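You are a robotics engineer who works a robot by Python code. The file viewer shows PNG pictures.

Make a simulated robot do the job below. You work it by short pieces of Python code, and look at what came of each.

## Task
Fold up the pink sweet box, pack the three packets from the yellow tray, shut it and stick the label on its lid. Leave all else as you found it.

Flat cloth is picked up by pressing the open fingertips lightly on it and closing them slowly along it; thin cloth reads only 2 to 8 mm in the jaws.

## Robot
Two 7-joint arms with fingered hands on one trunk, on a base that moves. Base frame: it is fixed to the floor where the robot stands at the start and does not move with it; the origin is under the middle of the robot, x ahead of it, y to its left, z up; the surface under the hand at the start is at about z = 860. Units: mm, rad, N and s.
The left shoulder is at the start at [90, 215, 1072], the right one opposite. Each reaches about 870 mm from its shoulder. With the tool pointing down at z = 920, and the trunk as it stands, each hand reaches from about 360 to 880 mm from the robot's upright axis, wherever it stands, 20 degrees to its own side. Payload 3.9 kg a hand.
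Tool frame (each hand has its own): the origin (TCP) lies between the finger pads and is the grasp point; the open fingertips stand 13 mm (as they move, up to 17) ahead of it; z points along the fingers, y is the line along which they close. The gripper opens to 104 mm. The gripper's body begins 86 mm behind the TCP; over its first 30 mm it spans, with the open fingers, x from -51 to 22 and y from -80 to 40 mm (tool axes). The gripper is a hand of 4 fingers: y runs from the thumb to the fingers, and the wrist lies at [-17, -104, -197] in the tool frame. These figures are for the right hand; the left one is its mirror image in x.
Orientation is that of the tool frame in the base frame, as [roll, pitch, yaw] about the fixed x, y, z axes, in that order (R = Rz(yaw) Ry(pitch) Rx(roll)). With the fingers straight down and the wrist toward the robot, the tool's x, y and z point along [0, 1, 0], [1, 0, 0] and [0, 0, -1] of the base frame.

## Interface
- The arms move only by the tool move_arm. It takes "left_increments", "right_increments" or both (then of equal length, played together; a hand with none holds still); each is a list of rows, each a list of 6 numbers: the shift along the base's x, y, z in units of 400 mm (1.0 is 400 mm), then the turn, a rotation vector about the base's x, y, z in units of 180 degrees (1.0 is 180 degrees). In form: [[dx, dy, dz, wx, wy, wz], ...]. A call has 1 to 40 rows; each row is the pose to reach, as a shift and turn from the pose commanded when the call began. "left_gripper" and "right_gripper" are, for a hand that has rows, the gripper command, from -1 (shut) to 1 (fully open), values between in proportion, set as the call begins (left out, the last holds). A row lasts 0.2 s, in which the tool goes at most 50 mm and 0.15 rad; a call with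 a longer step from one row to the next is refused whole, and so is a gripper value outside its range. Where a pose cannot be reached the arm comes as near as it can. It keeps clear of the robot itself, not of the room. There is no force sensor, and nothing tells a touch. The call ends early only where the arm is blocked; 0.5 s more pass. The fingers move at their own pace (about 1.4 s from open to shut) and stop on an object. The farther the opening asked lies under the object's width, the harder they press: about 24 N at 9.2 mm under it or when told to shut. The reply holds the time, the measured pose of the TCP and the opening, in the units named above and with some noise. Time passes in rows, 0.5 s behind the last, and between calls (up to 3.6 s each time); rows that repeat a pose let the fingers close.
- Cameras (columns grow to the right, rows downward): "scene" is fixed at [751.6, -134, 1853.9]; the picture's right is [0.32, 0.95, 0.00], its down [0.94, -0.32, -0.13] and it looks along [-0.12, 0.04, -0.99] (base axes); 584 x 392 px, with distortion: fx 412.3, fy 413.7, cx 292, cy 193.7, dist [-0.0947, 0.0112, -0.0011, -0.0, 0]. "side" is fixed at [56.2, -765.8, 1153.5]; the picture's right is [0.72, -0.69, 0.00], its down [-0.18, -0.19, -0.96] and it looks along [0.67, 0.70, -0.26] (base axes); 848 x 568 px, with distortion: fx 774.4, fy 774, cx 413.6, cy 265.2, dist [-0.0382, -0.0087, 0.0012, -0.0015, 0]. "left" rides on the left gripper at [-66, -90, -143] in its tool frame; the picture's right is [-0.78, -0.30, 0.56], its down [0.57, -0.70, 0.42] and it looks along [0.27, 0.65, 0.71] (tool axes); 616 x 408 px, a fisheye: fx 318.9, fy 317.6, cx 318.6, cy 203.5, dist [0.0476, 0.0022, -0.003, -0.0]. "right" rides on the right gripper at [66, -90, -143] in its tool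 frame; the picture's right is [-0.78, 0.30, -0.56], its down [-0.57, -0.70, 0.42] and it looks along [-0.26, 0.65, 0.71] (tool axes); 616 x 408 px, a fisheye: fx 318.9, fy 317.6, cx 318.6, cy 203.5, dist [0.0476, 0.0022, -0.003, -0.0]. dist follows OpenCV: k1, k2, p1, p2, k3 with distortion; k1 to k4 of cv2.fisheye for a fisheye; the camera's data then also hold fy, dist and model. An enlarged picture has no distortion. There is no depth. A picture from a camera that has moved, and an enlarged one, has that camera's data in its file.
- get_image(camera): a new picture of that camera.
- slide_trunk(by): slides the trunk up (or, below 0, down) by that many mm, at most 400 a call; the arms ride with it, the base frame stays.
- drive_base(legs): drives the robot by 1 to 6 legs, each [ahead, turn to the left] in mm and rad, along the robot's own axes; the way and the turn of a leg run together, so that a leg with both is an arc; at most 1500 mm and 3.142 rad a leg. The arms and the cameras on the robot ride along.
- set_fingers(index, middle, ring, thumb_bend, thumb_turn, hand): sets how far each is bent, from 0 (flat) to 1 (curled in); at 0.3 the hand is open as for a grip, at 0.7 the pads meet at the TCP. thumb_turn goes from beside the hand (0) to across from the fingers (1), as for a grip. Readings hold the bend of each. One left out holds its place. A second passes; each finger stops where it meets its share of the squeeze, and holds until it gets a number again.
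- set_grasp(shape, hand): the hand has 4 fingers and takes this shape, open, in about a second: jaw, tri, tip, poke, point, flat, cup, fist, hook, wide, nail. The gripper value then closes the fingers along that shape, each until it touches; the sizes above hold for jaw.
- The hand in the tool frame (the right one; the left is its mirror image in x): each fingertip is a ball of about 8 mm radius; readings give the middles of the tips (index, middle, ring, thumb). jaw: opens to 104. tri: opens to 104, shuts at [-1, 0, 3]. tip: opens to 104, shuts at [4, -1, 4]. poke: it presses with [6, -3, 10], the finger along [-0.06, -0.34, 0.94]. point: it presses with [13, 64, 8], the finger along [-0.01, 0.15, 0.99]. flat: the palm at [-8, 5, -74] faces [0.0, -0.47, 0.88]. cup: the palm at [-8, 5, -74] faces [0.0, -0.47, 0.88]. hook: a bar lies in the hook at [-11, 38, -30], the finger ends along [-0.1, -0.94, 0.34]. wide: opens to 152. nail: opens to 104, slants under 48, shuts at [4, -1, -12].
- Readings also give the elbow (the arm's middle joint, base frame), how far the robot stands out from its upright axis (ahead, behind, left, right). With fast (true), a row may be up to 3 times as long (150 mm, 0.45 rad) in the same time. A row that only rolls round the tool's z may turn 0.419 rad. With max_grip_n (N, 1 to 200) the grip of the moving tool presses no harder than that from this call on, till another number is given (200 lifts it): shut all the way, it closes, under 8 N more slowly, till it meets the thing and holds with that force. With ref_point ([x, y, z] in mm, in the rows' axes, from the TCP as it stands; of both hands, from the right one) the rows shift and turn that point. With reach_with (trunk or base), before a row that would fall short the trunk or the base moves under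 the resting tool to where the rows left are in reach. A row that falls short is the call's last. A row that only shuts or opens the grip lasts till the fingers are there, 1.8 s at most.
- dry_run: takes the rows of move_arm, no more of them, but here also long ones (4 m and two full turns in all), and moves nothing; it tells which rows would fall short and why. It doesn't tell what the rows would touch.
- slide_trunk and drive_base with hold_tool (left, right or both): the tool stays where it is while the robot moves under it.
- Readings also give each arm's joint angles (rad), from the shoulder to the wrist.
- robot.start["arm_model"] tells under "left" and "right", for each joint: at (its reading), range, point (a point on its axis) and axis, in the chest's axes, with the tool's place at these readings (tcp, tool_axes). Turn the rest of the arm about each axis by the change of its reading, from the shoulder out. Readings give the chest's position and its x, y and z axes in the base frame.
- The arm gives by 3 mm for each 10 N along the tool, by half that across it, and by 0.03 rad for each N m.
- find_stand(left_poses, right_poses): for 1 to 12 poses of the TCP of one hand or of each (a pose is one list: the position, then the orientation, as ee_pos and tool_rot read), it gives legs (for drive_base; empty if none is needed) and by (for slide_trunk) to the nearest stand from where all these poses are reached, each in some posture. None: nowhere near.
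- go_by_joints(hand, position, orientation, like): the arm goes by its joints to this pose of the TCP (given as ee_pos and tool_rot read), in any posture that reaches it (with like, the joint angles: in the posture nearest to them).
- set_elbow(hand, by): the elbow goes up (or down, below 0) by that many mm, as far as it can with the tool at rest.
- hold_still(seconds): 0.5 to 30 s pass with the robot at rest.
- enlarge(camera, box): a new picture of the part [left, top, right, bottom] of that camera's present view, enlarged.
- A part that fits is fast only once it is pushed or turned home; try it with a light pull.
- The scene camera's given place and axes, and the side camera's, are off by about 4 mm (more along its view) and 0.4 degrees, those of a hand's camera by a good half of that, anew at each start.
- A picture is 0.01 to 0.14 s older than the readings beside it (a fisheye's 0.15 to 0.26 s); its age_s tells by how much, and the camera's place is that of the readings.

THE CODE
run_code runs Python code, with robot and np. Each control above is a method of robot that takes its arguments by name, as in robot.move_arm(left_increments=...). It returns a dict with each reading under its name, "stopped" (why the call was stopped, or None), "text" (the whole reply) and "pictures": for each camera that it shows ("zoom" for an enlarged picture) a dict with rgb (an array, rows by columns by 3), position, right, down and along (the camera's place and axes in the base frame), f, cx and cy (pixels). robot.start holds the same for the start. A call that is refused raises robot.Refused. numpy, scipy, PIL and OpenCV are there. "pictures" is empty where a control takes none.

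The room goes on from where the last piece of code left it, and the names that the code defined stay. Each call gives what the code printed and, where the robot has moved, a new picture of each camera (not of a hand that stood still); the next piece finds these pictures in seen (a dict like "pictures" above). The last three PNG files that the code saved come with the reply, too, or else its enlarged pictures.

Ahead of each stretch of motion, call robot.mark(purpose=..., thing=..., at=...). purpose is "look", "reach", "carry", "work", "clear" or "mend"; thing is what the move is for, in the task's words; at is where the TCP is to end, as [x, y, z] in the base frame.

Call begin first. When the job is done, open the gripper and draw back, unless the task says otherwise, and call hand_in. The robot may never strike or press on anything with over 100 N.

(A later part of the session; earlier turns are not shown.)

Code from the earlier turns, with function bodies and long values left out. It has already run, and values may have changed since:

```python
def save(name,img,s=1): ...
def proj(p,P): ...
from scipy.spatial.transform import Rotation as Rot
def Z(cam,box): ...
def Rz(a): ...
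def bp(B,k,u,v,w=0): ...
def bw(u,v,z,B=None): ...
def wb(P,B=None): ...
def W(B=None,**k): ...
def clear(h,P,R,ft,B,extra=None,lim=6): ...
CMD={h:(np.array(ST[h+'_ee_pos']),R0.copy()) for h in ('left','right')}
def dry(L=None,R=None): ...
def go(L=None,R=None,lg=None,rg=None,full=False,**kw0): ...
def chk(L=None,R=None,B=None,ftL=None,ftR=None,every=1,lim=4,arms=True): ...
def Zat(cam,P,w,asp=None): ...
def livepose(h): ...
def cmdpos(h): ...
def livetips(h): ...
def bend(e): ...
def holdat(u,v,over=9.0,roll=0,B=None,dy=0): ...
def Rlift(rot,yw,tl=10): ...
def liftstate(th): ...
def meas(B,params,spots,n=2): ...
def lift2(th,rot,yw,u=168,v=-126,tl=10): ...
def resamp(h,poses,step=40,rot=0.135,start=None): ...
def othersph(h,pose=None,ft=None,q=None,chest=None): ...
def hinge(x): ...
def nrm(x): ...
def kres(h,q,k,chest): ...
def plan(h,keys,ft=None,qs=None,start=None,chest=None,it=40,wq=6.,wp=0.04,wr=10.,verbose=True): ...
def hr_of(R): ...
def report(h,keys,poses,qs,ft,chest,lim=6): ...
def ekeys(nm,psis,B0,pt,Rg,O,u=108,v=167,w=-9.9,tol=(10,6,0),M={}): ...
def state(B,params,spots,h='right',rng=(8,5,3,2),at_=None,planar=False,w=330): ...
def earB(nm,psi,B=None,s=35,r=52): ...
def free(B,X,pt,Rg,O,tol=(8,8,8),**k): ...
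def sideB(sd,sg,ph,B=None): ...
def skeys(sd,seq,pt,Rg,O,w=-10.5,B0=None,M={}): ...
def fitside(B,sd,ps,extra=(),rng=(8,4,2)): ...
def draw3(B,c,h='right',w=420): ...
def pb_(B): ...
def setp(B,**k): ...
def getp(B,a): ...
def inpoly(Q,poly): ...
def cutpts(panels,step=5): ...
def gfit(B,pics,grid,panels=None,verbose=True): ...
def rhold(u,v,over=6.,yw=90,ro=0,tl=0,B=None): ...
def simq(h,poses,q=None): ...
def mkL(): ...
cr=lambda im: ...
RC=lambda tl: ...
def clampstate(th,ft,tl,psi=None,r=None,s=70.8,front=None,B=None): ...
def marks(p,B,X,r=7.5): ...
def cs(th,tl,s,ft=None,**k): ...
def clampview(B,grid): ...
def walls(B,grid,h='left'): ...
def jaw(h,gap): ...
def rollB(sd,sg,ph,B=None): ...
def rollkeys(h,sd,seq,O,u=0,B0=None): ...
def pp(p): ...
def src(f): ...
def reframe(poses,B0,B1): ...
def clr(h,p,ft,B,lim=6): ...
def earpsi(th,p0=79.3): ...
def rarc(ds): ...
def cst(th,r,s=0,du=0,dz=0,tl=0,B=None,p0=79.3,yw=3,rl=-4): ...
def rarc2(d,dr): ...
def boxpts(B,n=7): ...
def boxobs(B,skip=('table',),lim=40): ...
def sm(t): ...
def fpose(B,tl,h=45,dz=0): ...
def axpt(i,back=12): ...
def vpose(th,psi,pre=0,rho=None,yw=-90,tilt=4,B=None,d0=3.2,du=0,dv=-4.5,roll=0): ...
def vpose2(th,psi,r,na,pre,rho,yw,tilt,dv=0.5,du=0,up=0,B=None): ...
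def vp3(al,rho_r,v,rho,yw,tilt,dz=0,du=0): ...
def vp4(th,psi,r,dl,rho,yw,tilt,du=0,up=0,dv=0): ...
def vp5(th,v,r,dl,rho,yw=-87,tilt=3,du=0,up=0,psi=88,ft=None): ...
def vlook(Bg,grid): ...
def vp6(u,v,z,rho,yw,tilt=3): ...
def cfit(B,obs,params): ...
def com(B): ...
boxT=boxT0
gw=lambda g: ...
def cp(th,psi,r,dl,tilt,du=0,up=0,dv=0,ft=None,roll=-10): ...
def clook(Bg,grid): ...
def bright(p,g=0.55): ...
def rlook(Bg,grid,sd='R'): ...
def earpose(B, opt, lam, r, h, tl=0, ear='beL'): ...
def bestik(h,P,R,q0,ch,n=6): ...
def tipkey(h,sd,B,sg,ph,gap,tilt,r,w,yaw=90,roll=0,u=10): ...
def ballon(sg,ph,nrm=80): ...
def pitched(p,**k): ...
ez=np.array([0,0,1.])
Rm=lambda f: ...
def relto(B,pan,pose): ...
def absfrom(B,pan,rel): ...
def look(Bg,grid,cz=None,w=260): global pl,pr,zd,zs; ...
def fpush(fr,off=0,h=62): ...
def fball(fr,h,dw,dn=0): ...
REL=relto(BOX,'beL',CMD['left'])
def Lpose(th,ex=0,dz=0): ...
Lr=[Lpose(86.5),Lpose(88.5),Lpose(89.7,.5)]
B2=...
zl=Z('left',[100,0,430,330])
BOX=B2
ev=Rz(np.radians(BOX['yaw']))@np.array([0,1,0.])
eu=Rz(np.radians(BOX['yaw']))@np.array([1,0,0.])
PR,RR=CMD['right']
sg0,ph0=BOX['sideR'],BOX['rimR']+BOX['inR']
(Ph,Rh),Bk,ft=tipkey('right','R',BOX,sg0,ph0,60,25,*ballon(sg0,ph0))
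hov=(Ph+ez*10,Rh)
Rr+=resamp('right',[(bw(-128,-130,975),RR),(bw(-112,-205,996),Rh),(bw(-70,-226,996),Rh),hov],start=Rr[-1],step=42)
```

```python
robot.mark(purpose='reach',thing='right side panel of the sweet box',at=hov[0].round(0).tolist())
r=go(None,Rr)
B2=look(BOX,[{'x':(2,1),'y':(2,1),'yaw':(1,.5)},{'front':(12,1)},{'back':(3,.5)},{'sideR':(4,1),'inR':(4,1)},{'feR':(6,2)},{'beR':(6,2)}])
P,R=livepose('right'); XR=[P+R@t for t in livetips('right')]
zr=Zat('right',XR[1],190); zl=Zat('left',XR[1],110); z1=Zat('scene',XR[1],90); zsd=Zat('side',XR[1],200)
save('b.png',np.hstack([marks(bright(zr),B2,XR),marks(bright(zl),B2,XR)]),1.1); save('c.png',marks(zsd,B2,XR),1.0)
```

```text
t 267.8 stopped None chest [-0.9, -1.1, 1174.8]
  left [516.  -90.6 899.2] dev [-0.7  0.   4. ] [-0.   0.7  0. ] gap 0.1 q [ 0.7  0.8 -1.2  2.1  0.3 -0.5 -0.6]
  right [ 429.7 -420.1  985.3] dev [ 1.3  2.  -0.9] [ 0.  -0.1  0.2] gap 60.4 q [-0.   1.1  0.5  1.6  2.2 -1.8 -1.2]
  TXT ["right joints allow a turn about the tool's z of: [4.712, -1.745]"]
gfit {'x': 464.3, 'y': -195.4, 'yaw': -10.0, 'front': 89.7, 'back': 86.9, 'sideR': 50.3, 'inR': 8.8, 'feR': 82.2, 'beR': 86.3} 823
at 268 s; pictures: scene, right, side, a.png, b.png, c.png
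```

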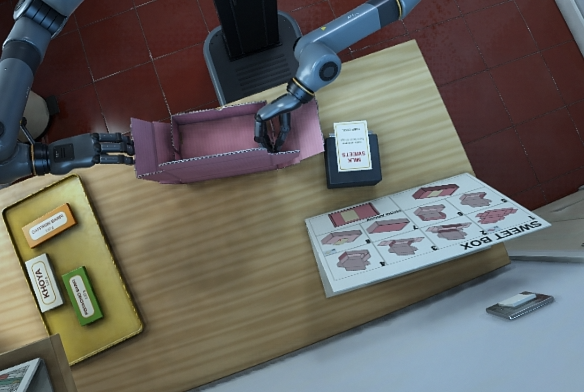

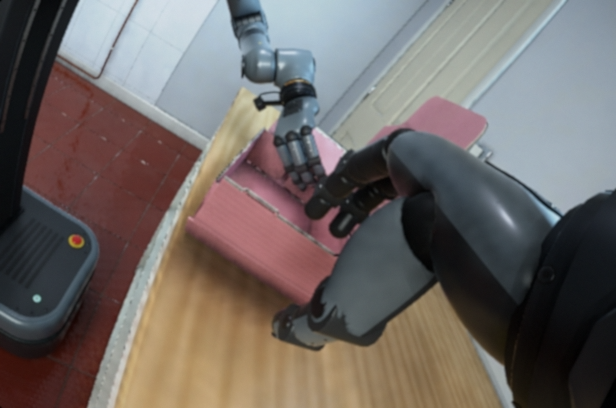

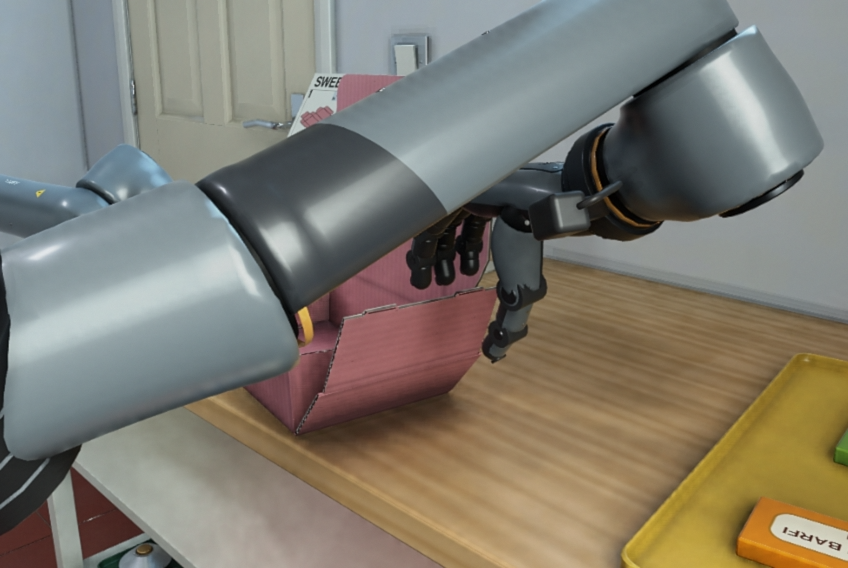

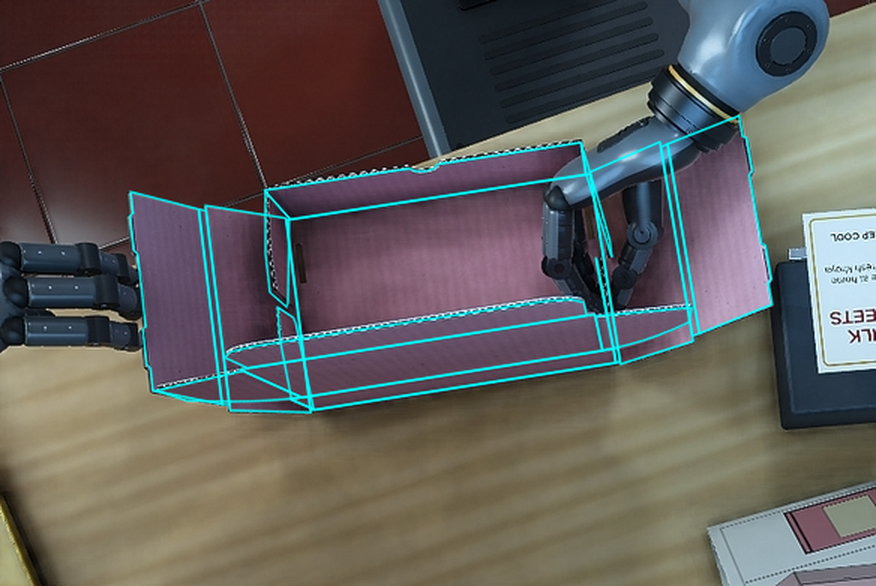

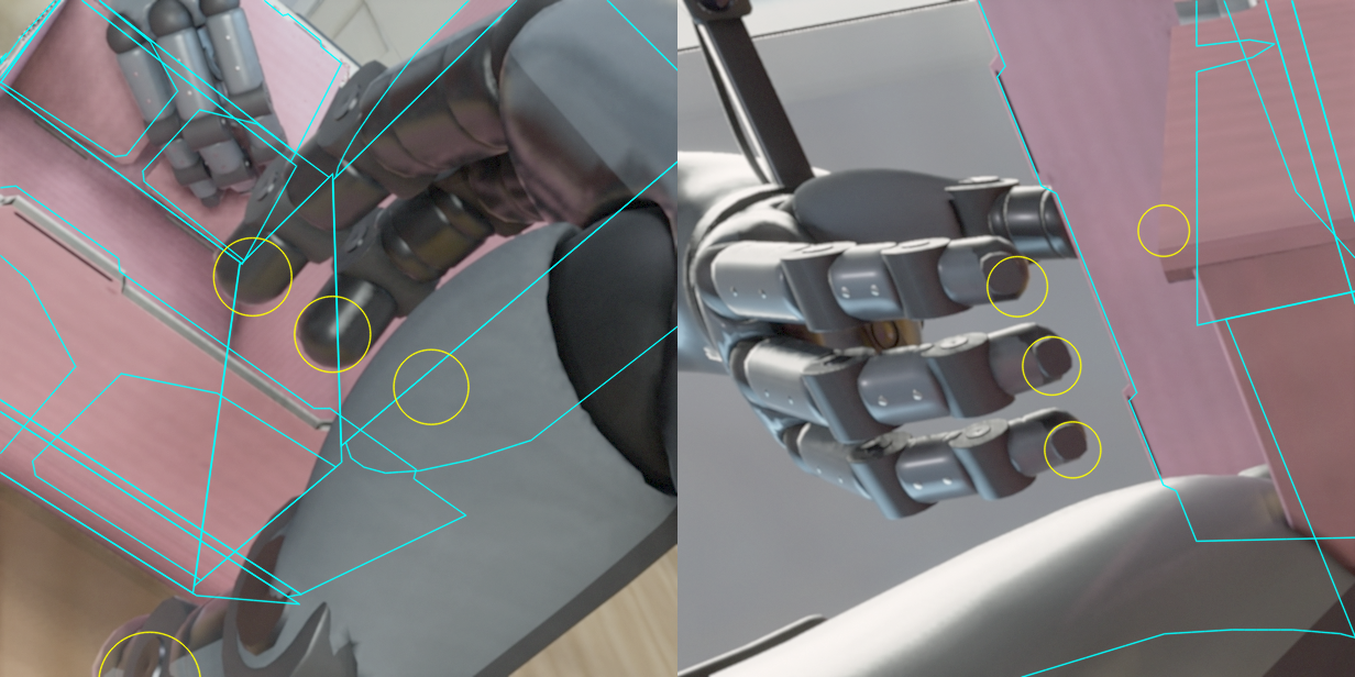

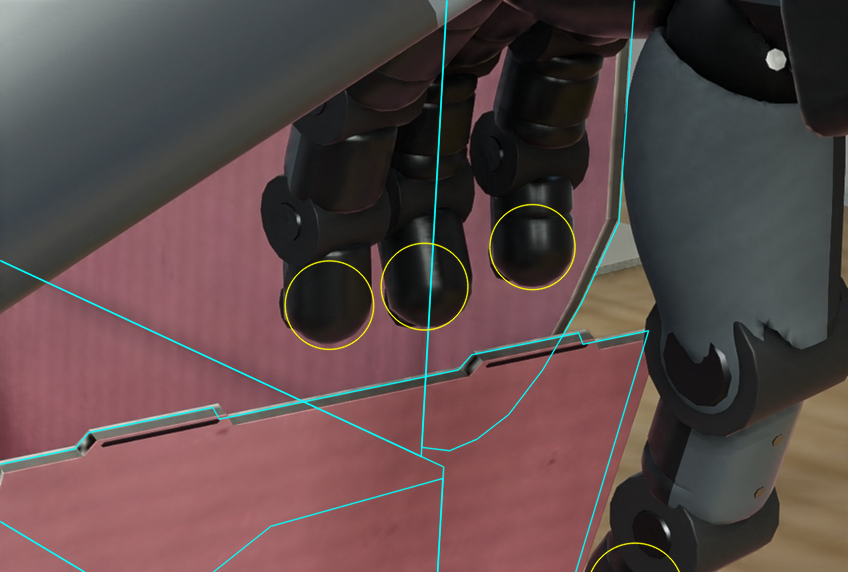

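```python
BOX=B2
B3=gfit(BOX,[zr,zsd],[{'sideR':(3,.5),'inR':(4,1)}],panels=['sideR','rimR','inR'])
T=boxT(B3)['inR']; print(((np.array(XR)-T[1])@T[0]+[0,191.5,0]).round(1))
print(wb(bp(B3,'inR',0,-257.5),BOX).round(1),wb(bp(BOX,'inR',0,-257.5),BOX).round(1))
save('b.png',np.hstack([marks(bright(zr),B3,XR)]),1.3)
```

```text
gfit {'sideR': 49.2, 'inR': 11.4} 39
[[ -5.4 -84.6   2.4]
 [ 14.9 -84.3   2.9]
 [ 37.4 -88.3   3.3]
 [  4.9 -81.1 -74.3]]
[  -0.  -188.8  980.3] [  -0.  -189.2  980.6]
at 268 s; pictures: b.png
```

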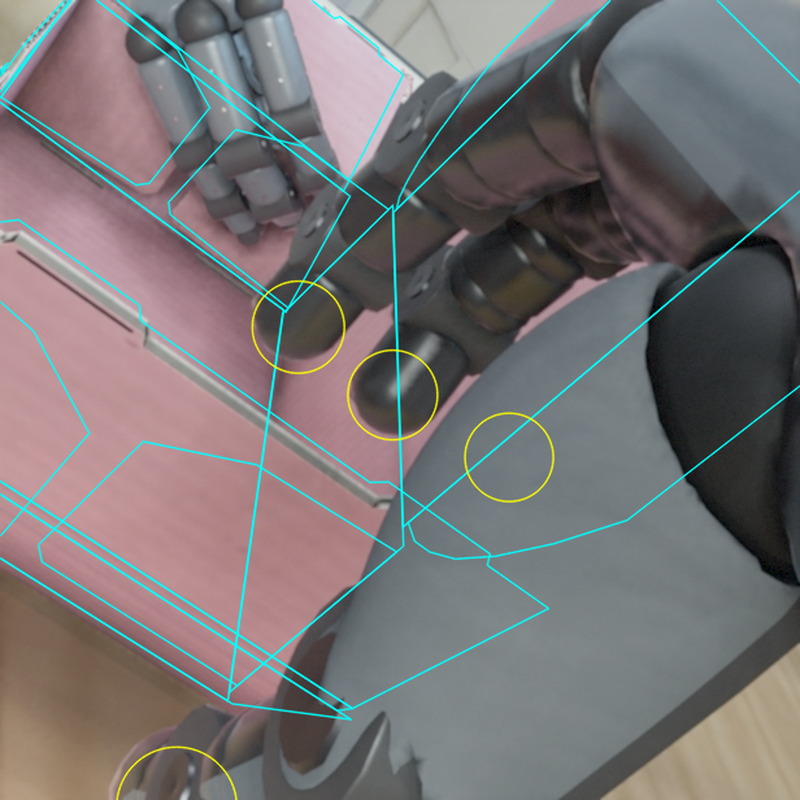

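```python
z1=Zat('scene',XR[1],60)
save('a.png',marks(bright(z1),B3,XR),1.6)
zr2=Zat('right',bp(B3,'inR',-10,-257.5),110); save('b.png',marks(bright(zr2),B3,XR),1.2)
for p in (z1,zr2):
    X0=bp(B3,'inR',-10,-257.5); print(p['rgb'].shape,proj(p,X0).round(1),'dv',(proj(p,X0+ev)-proj(p,X0)).round(2),'dz',(proj(p,X0+ez)-proj(p,X0)).round(2),'du',(proj(p,X0+eu)-proj(p,X0)).round(2))
```

```text
(391, 584, 3) [[337.6 114.3]] dv [[ 4.2 -0.7]] dz [[-1.6 -1.1]] du [[0.5 4.1]]
(616, 616, 3) [[313.4 308.4]] dv [[ 0.8 -4.1]] dz [[ 4.8 -5.3]] du [[6.4 4.5]]
at 268 s; pictures: a.png, b.png
```

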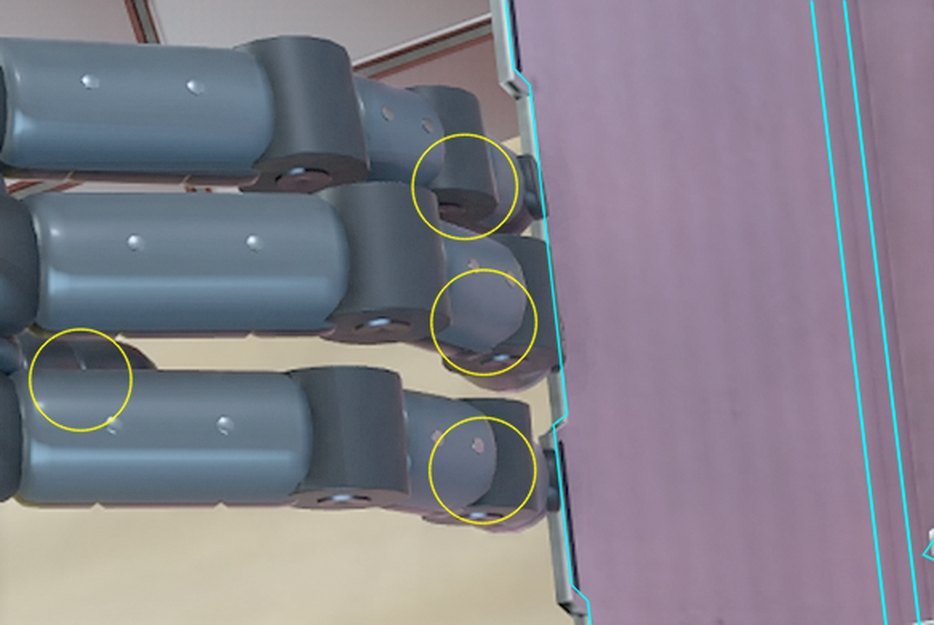

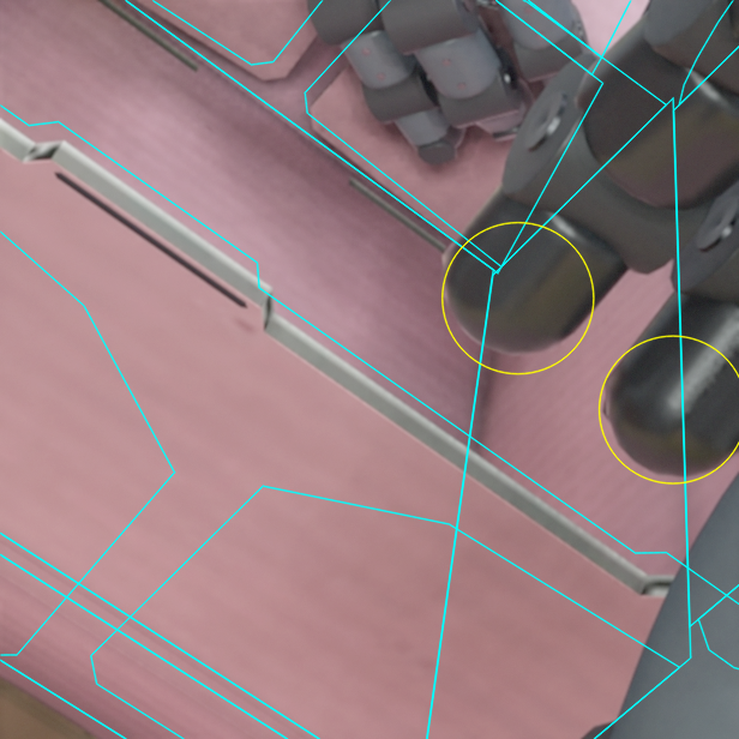

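```python
BOX=B3
ev=Rz(np.radians(BOX['yaw']))@np.array([0,1,0.]); eu=Rz(np.radians(BOX['yaw']))@np.array([1,0,0.])
OFF=-3.8*ev-1.2*ez-2.0*eu
def edgekey(sg,ph,lead,w0=None,gap=60,tilt=25,nrm=78):
    r,w=ballon(sg,ph,nrm)
    if w0 is not None: w=w0
    (P,R),Bk,ft=tipkey('right','R',BOX,sg,ph,gap,tilt,r,w)
    d=bp(Bk,'inR',0,-257.5)-bp(Bk,'base',0,-116.5); d/=np.linalg.norm(d)
    return (P+OFF-d*lead,R),Bk
sg0,ph0=BOX['sideR'],BOX['rimR']+BOX['inR']
Rr=[edgekey(sg0,ph0,l,0.3)[0] for l in (-6,-1.5,0.8)]
print([(p[0]-CMD['right'][0]).round(1) for p in Rr])
robot.mark(purpose='work',thing='right inner panel of the sweet box',at=Rr[-1][0].round(0).tolist())
r=go(None,Rr)
P,R=livepose('right'); XR=[P+R@t for t in livetips('right')]
z1=Zat('scene',XR[1],60); zr2=Zat('right',XR[1],130); zsd=Zat('side',XR[1],160)
save('a.png',marks(bright(z1),BOX,XR),1.4); save('b.png',bright(zr2)['rgb'],1.1); save('c.png',bright(zsd)['rgb'],1.0)
```

```text
[array([-7.6, -3.6, -6.7]), array([ -7.2,  -1.3, -10.6]), array([ -7. ,  -0.1, -12.5])]
t 268.6 stopped None chest [-1.0, -1.1, 1174.8]
  left [515.9 -90.9 899.2] dev [-0.8 -0.3  4. ] [-0.   0.7 -0.2] gap 0.1 q [ 0.7  0.8 -1.2  2.1  0.3 -0.5 -0.6]
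  right [ 422.5 -421.3  975.4] dev [1.  0.9 1.8] [ 0.  -0.1  0.1] gap 60.3 q [-0.1  1.1  0.5  1.6  2.1 -1.8 -1.2]
  TXT ["right joints allow a turn about the tool's z of: [4.712, -1.92]"]
at 269 s; pictures: scene, right, side, a.png, b.png, c.png
```

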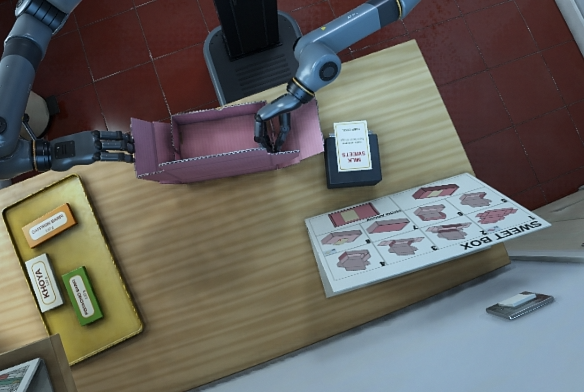

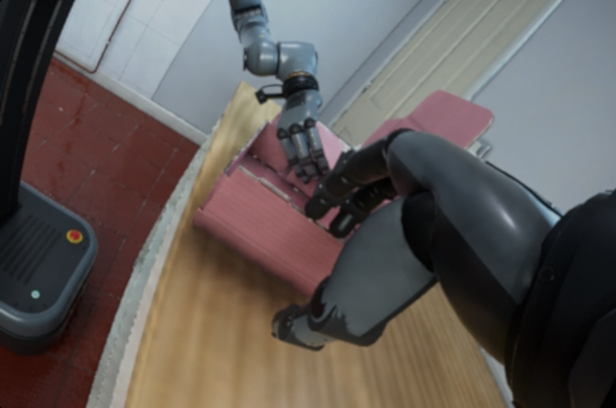

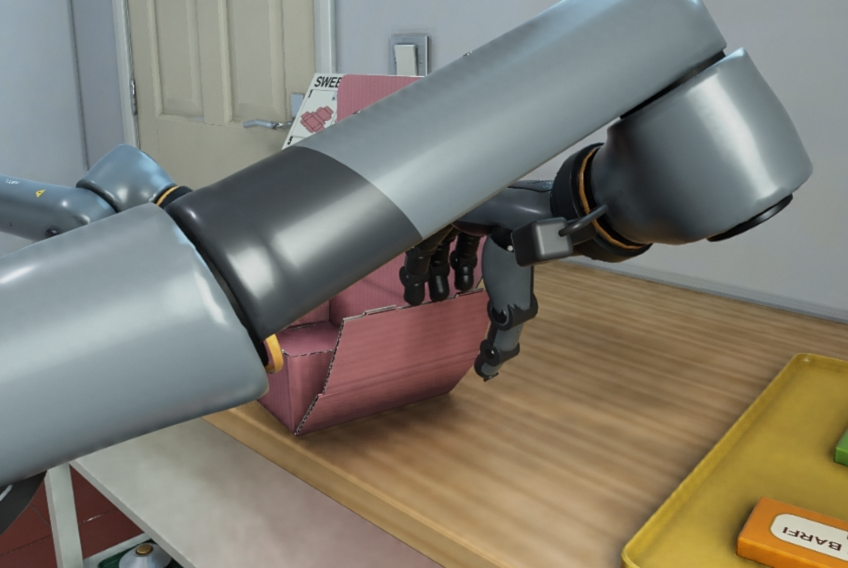

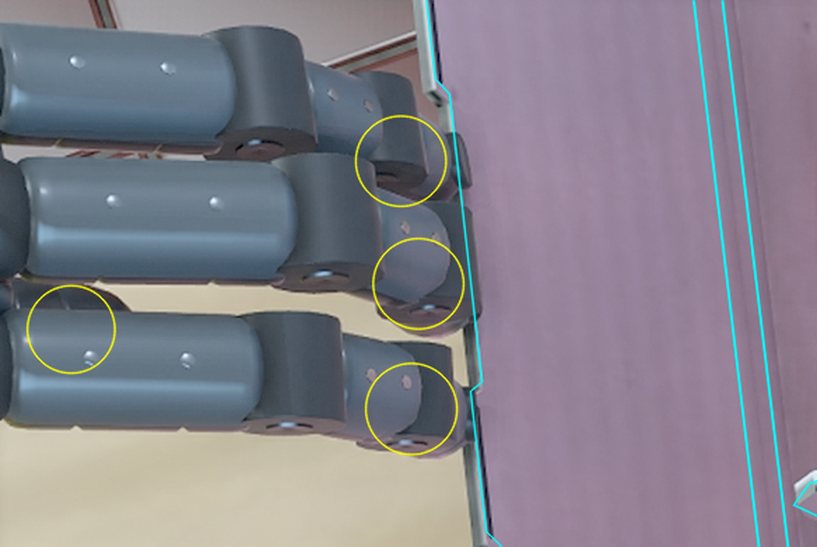

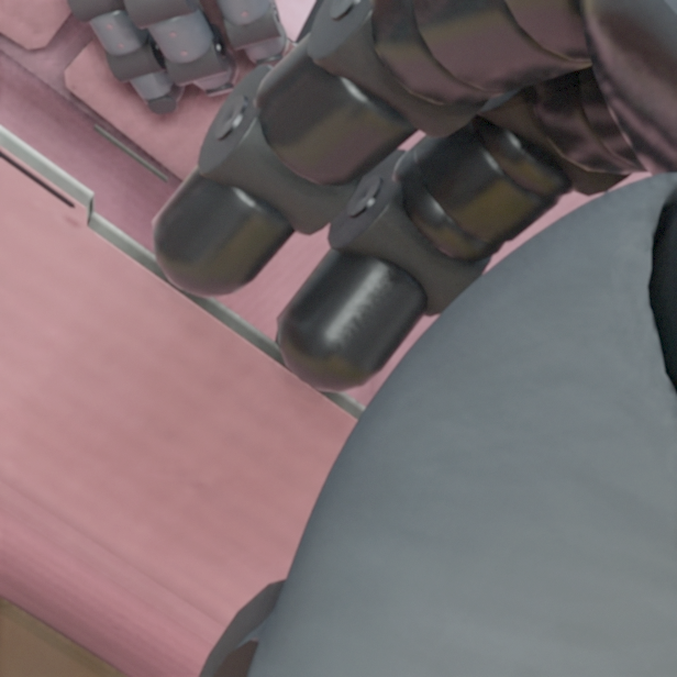

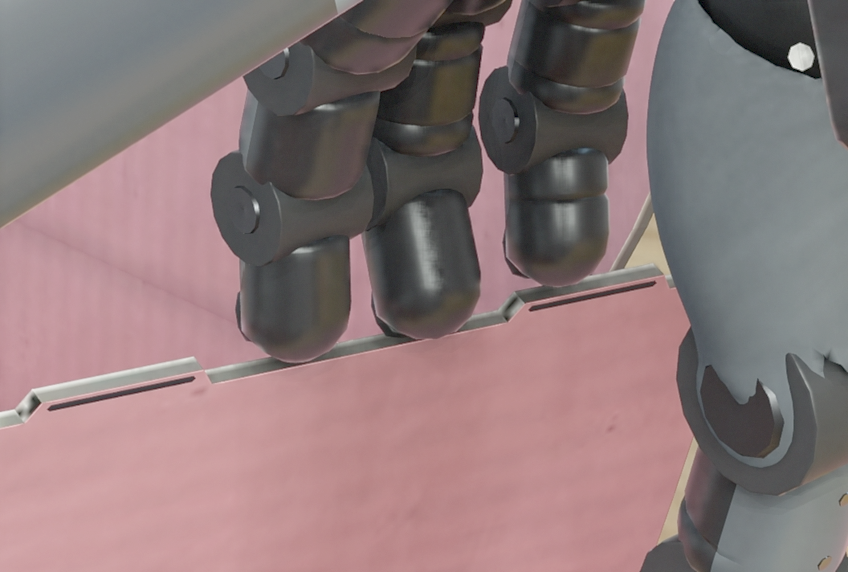

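```python
ks=[edgekey(52,ph0,2.5,0.2),edgekey(57,22,3,-.5),edgekey(60,30,3),edgekey(60,45,3)]
Rr=[k[0] for k in ks]; print([(p[0]-CMD['right'][0]).round(1) for p in Rr])
r=go(None,Rr,full=True)
def rl(Bg,grid,sd='R',h='right'):
    global XR
    P,R=livepose(h); XR=[P+R@t for t in livetips(h)]
    B=look(Bg,grid)
    T=boxT(B)['in'+sd]; q=(np.array(XR)-T[1])@T[0]; q[:,1]=np.abs(q[:,1])-191.5
    T=boxT(B)['side'+sd]; q2=(XR[3]-T[1])@T[0]; q2[1]=abs(q2[1])-116.5
    print('tips on inner (u,r,w)',q[:3].round(1).tolist(),'thumb on side (u,h,w)',q2.round(1), 'phi',round(B['rim'+sd]+B['in'+sd],1))
    return B
GR=[{'x':(2,1),'y':(3,1),'yaw':(1,.5)},{'sideR':(10,2),'inR':(20,4)},{'sideR':(2,1),'rimR':(20,5),'inR':(20,5)},{'front':(4,1)},{'back':(3,.5)},{'feR':(6,2)},{'beR':(6,2)}]
B2=rl(rollB('R',60,42,BOX),GR)
```

```text
[array([1.2, 6.8, 1.9]), array([ 3.7, 20.7,  7.4]), array([ 6.3, 35.4, 10.7]), array([ 9.3, 52.7,  9. ])]
t 269.9 stopped None chest [-1.0, -1.2, 1174.7]
  left [515.9 -90.9 899.2] dev [-0.8 -0.3  4. ] [0.  0.7 0.1] gap 0.1 q [ 0.7  0.8 -1.2  2.1  0.3 -0.5 -0.6]
     wide [0.7, 0.71, 0.71, 0.7, 1.0] [[-7.2, 5.9, 4.4], [11.0, 4.8, 4.1], [29.5, 2.8, -0.4], [0.1, -7.7, 2.0]] [258.5, 376.8, 1013.3]
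  right [ 430.  -369.3  982.5] dev [-0.8  0.2 -0.1] [-0.1  0.1  0.2] gap 60.7 q [-0.1  1.   0.5  1.8  2.1 -1.7 -1.1]
     jaw [0.47, 0.47, 0.47, 0.46, 1.0] [[10.1, 37.7, 4.3], [-10.8, 38.4, 4.7], [-33.3, 37.4, -0.1], [-0.3, -40.0, 3.3]] [82.0, -475.1, 1034.8]
  TXT ["right joints allow a turn about the tool's z of: [4.538, -2.094]"]
gfit {'x': 464.0, 'y': -194.8, 'yaw': -10.1, 'sideR': 52.3, 'inR': 11.0, 'rimR': 6.0, 'front': 89.6, 'back': 86.9, 'feR': 86.5, 'beR': 86.3} 857
tips on inner (u,r,w) [[-12.4, 62.7, 45.1], [9.0, 62.8, 44.9], [30.5, 66.1, 44.8]] thumb on side (u,h,w) [ -1.9 139.4 -13. ] phi 17.0
at 270 s; pictures: scene, right, side, a.png, b.png, c.png
```

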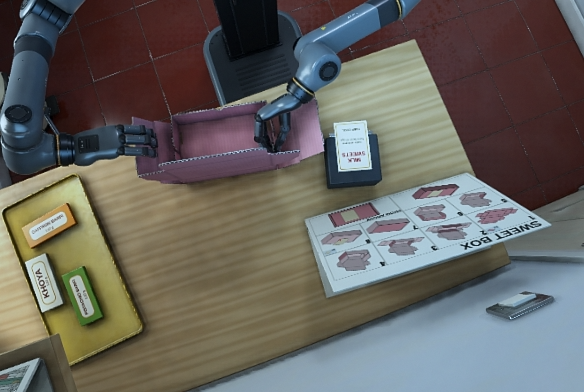

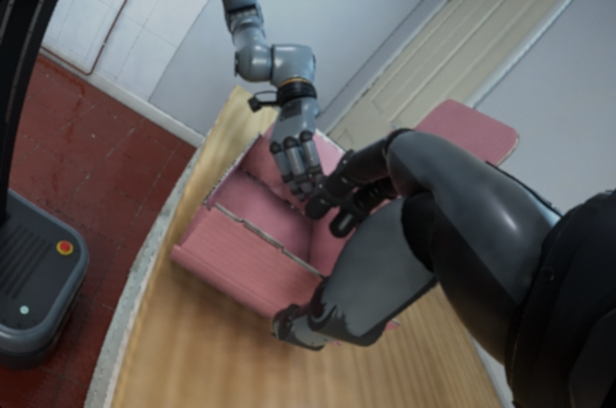

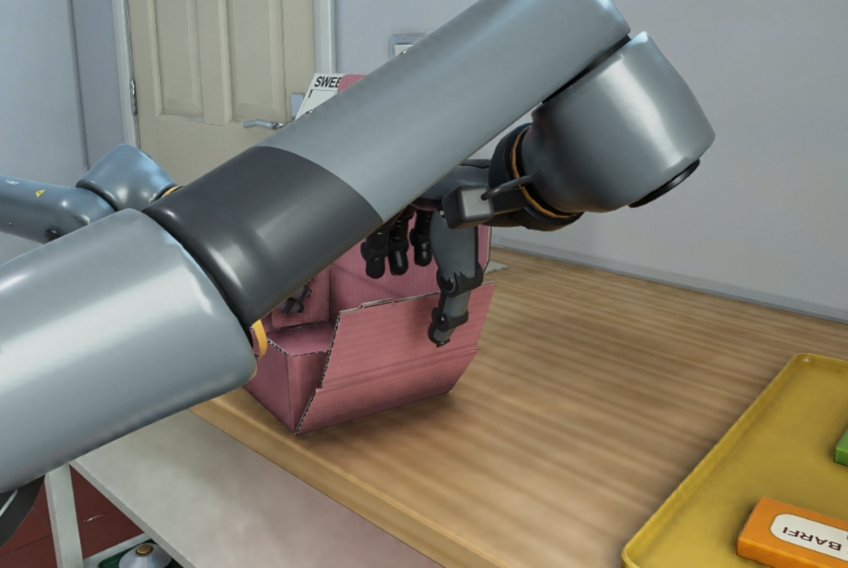

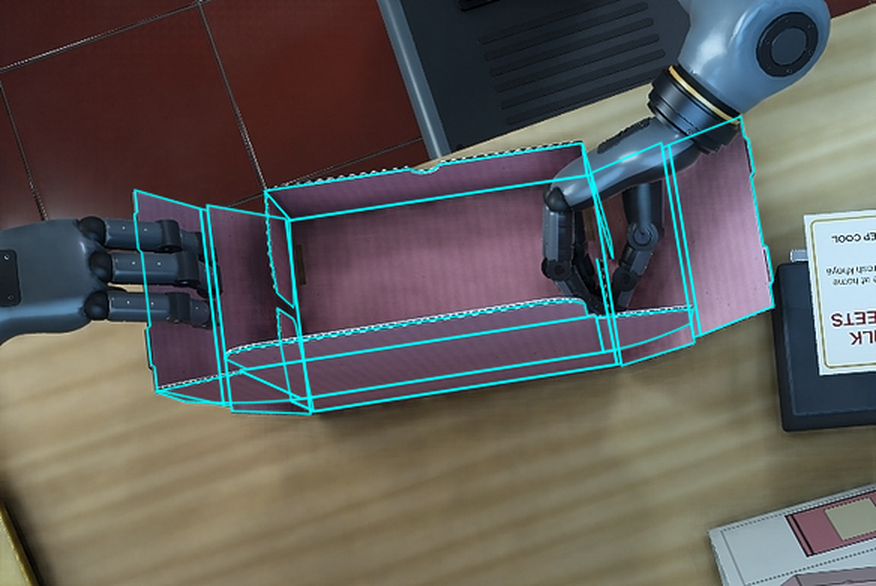

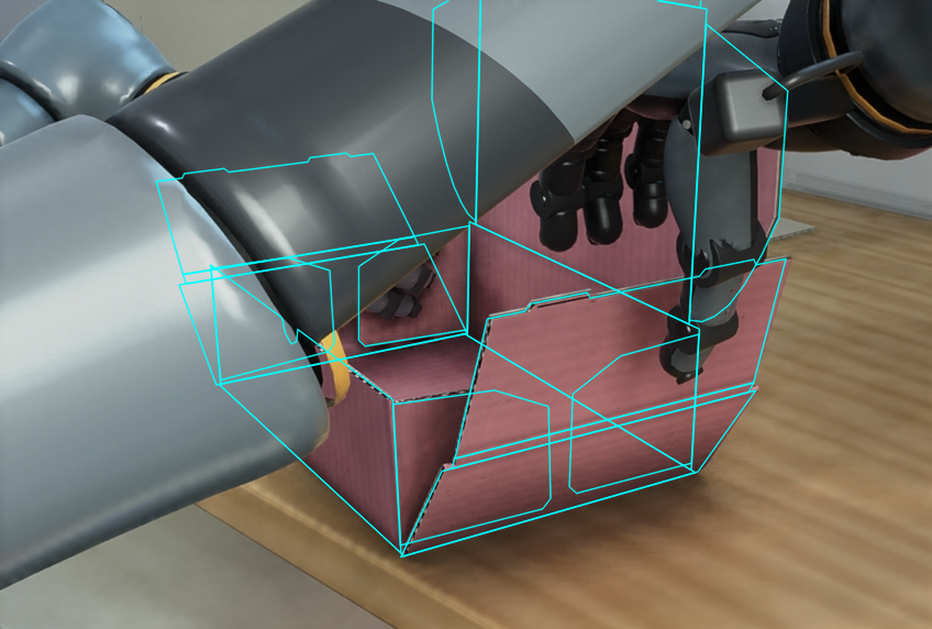

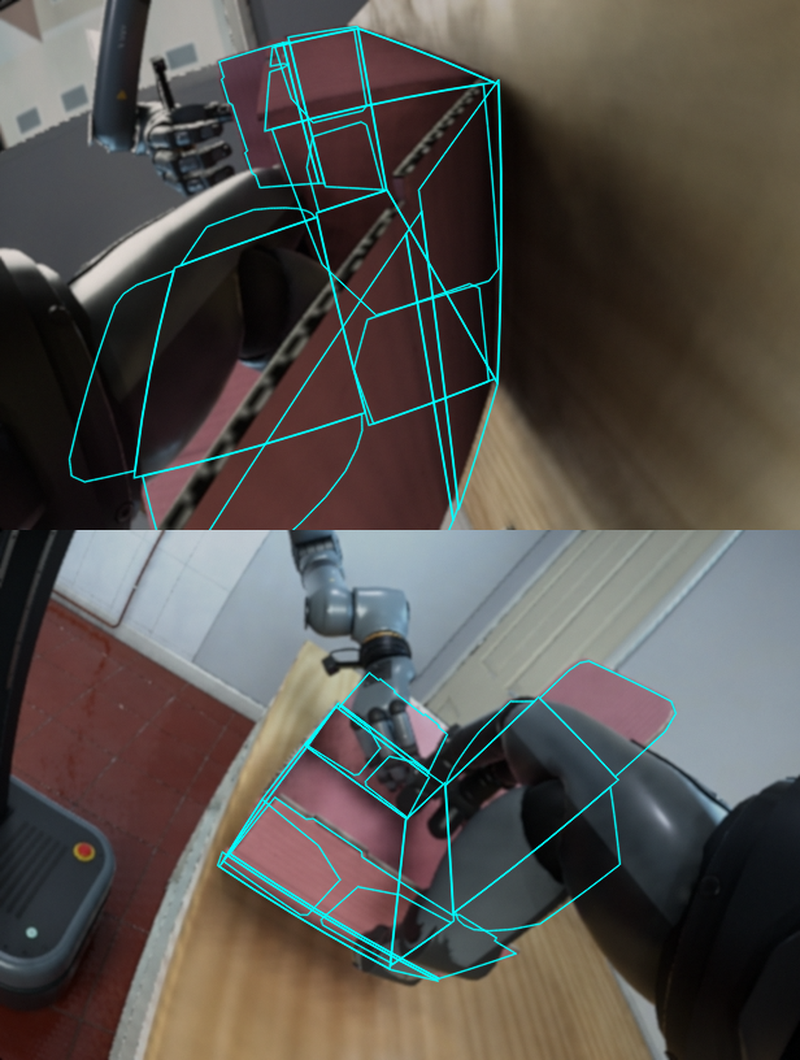

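```python
PR,RR=CMD['right']
hov=edgekey(50.5,18,-5,-1.5)[0]
Rr=[(PR+(hov[0]-PR)*.4+ez*2,RR),(PR+(hov[0]-PR)*.8+ez*3,RR),hov]
robot.mark(purpose='mend',thing='right inner panel of the sweet box',at=hov[0].round(0).tolist())
r=go(None,Rr)
def edgelook():
    global XR,z1,zr2,zsd
    P,R=livepose('right'); XR=[P+R@t for t in livetips('right')]
    z1=Zat('scene',XR[1],60); zr2=Zat('right',XR[1],130); zsd=Zat('side',XR[1],200)
    z2=Zat('scene',bw(0,-140,930),110); z3=Zat('side',bw(0,-140,930),300)
    B=gfit(BOX,[z2,z3],[{'sideR':(10,1),'inR':(20,2)}],panels=['sideR','rimR','inR'])
    XO=np.array(XR)+2.4*ev+2.2*eu+.7*ez
    T=boxT(B)['inR']; print(((XO-T[1])@T[0]+[0,191.5,0]).round(1))
    save('a.png',marks(bright(z1),B,XO),1.4); save('b.png',bright(zr2)['rgb'],1.1); save('c.png',marks(bright(z3),B,XO),1.0)
    return B
B3=edgelook()
```

```text
t 270.8 stopped None chest [-1.7, -0.1, 1176.5]
  left [515.8 -91.1 899.2] dev [-0.9 -0.5  4. ] [0.  0.7 0.1] gap 0.1 q [ 0.7  0.7 -1.2  2.1  0.3 -0.5 -0.6]
  right [ 421.2 -426.1  980.4] dev [ 0.3 -0.3  1.5] [ 0.1 -0.1 -0. ] gap 60.7 q [-0.1  1.1  0.5  1.6  2.2 -1.8 -1.2]
  TXT ["right joints allow a turn about the tool's z of: [4.712, -1.745]"]
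gfit {'sideR': 52.5, 'inR': 7.9} 117
[[-11.6 -81.2  -5. ]
 [  8.8 -81.4  -5.5]
 [ 31.5 -86.   -6. ]
 [ -2.3 -77.2 -82.3]]
at 271 s; pictures: scene, right, side, a.png, b.png, c.png
```

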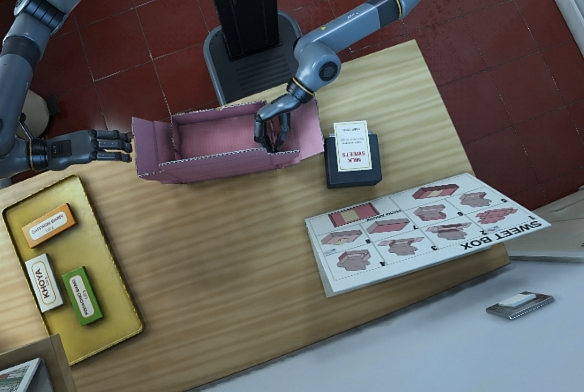

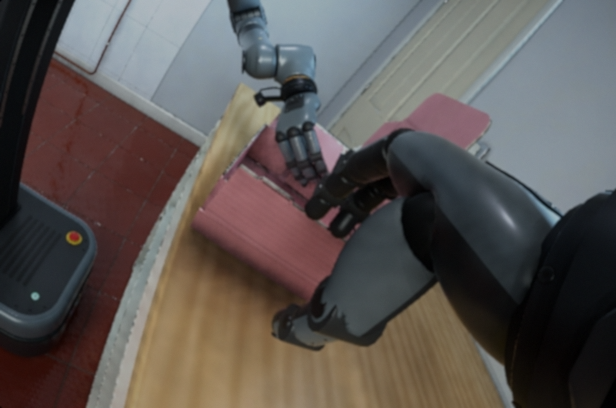

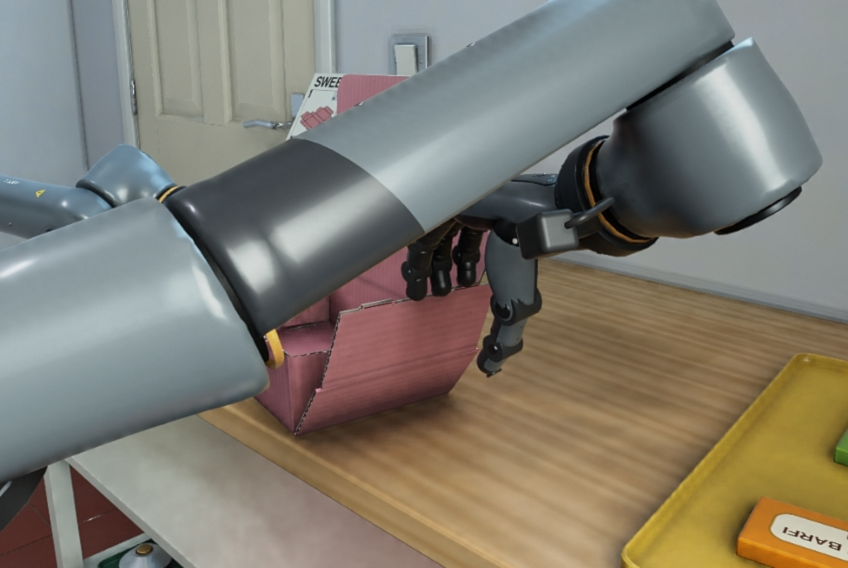

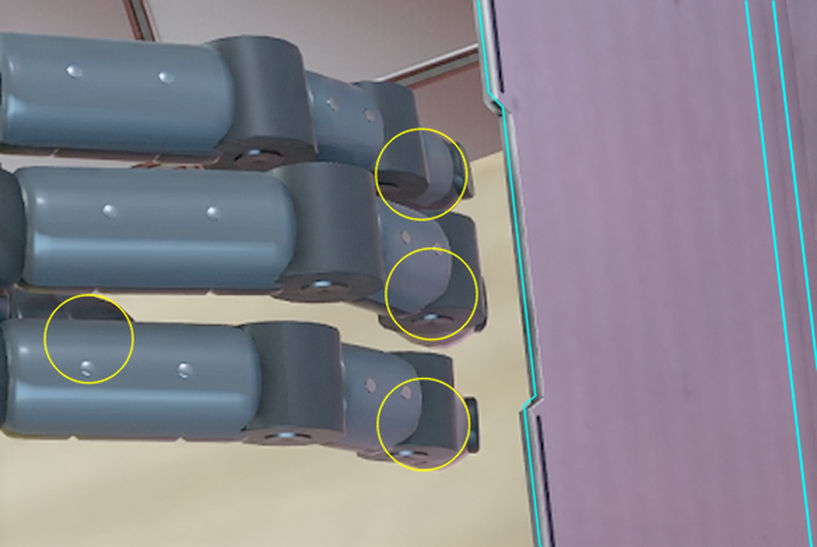

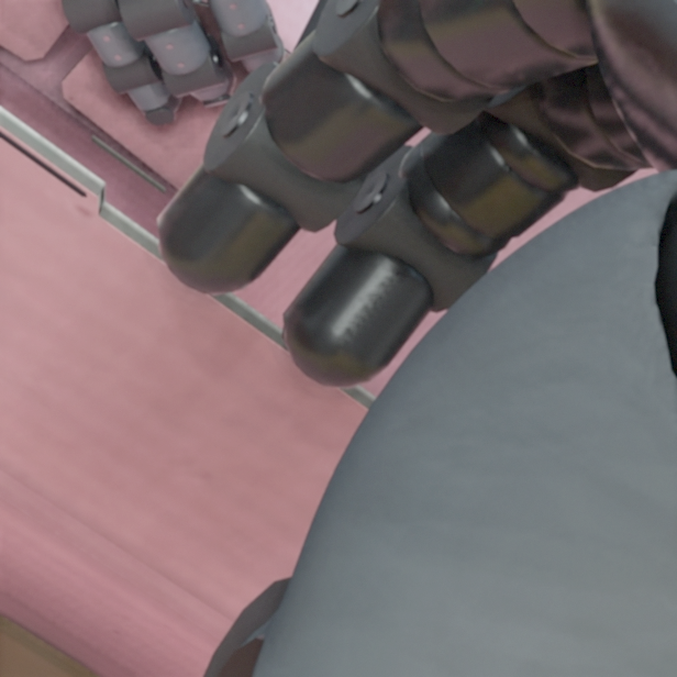

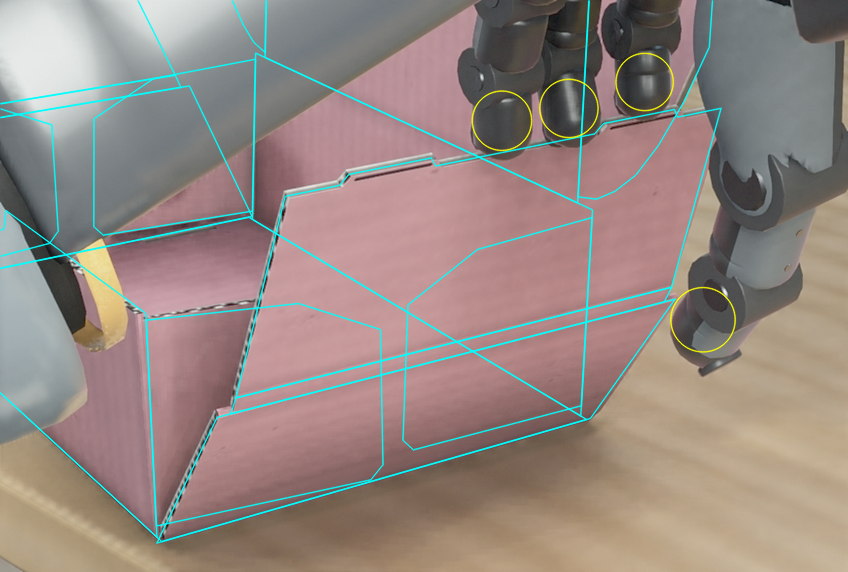

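```python
BOX=B3
T=boxT(BOX)['inR']; dp=-T[0][:,1]; nn=T[0][:,2]
dr=bp(BOX,'inR',0,-257.5)-bp(BOX,'base',0,-116.5); dr/=np.linalg.norm(dr)
PR,RR=CMD['right']
Pc=PR+nn*2.6-dp*6.2
Rr=[(PR+nn*2.6-dp*3,RR),(Pc-dr*2,RR),(Pc-dr*5+nn*.5,RR),(Pc-dr*8+nn*1.5,RR)]
robot.mark(purpose='work',thing='right inner panel of the sweet box',at=Rr[-1][0].round(0).tolist())
r=go(None,Rr,full=True)
B3=edgelook()
```

```text
t 271.9 stopped None chest [-2.0, 0.0, 1176.5]
  left [515.8 -91.1 899.2] dev [-0.9 -0.5  4. ] [0.  0.7 0.1] gap 0.1 q [ 0.7  0.7 -1.2  2.1  0.3 -0.5 -0.6]
     wide [0.7, 0.71, 0.71, 0.7, 1.0] [[-7.2, 5.9, 4.4], [11.0, 4.8, 4.1], [29.5, 2.8, -0.4], [0.1, -7.7, 2.0]] [259.5, 377.2, 1013.1]
  right [ 422.  -417.5  969.6] dev [-0.6 -1.6  1.9] [ 0.3 -0.2  0.1] gap 60.8 q [-0.1  1.   0.5  1.7  2.1 -1.8 -1.2]
     jaw [0.47, 0.47, 0.47, 0.46, 1.0] [[10.1, 37.1, 3.5], [-10.8, 38.4, 4.7], [-33.3, 37.4, -0.1], [-0.3, -40.0, 3.3]] [83.4, -480.0, 1038.9]
  TXT ["right joints allow a turn about the tool's z of: [4.538, -1.92]"]
gfit {'sideR': 41.8, 'inR': 28.8} 97
[[-11.8 -73.   -2.2]
 [  9.4 -73.8  -1.2]
 [ 31.2 -78.2  -2.6]
 [ -1.4 -55.9 -76.1]]
at 272 s; pictures: scene, right, side, a.png, b.png, c.png
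```

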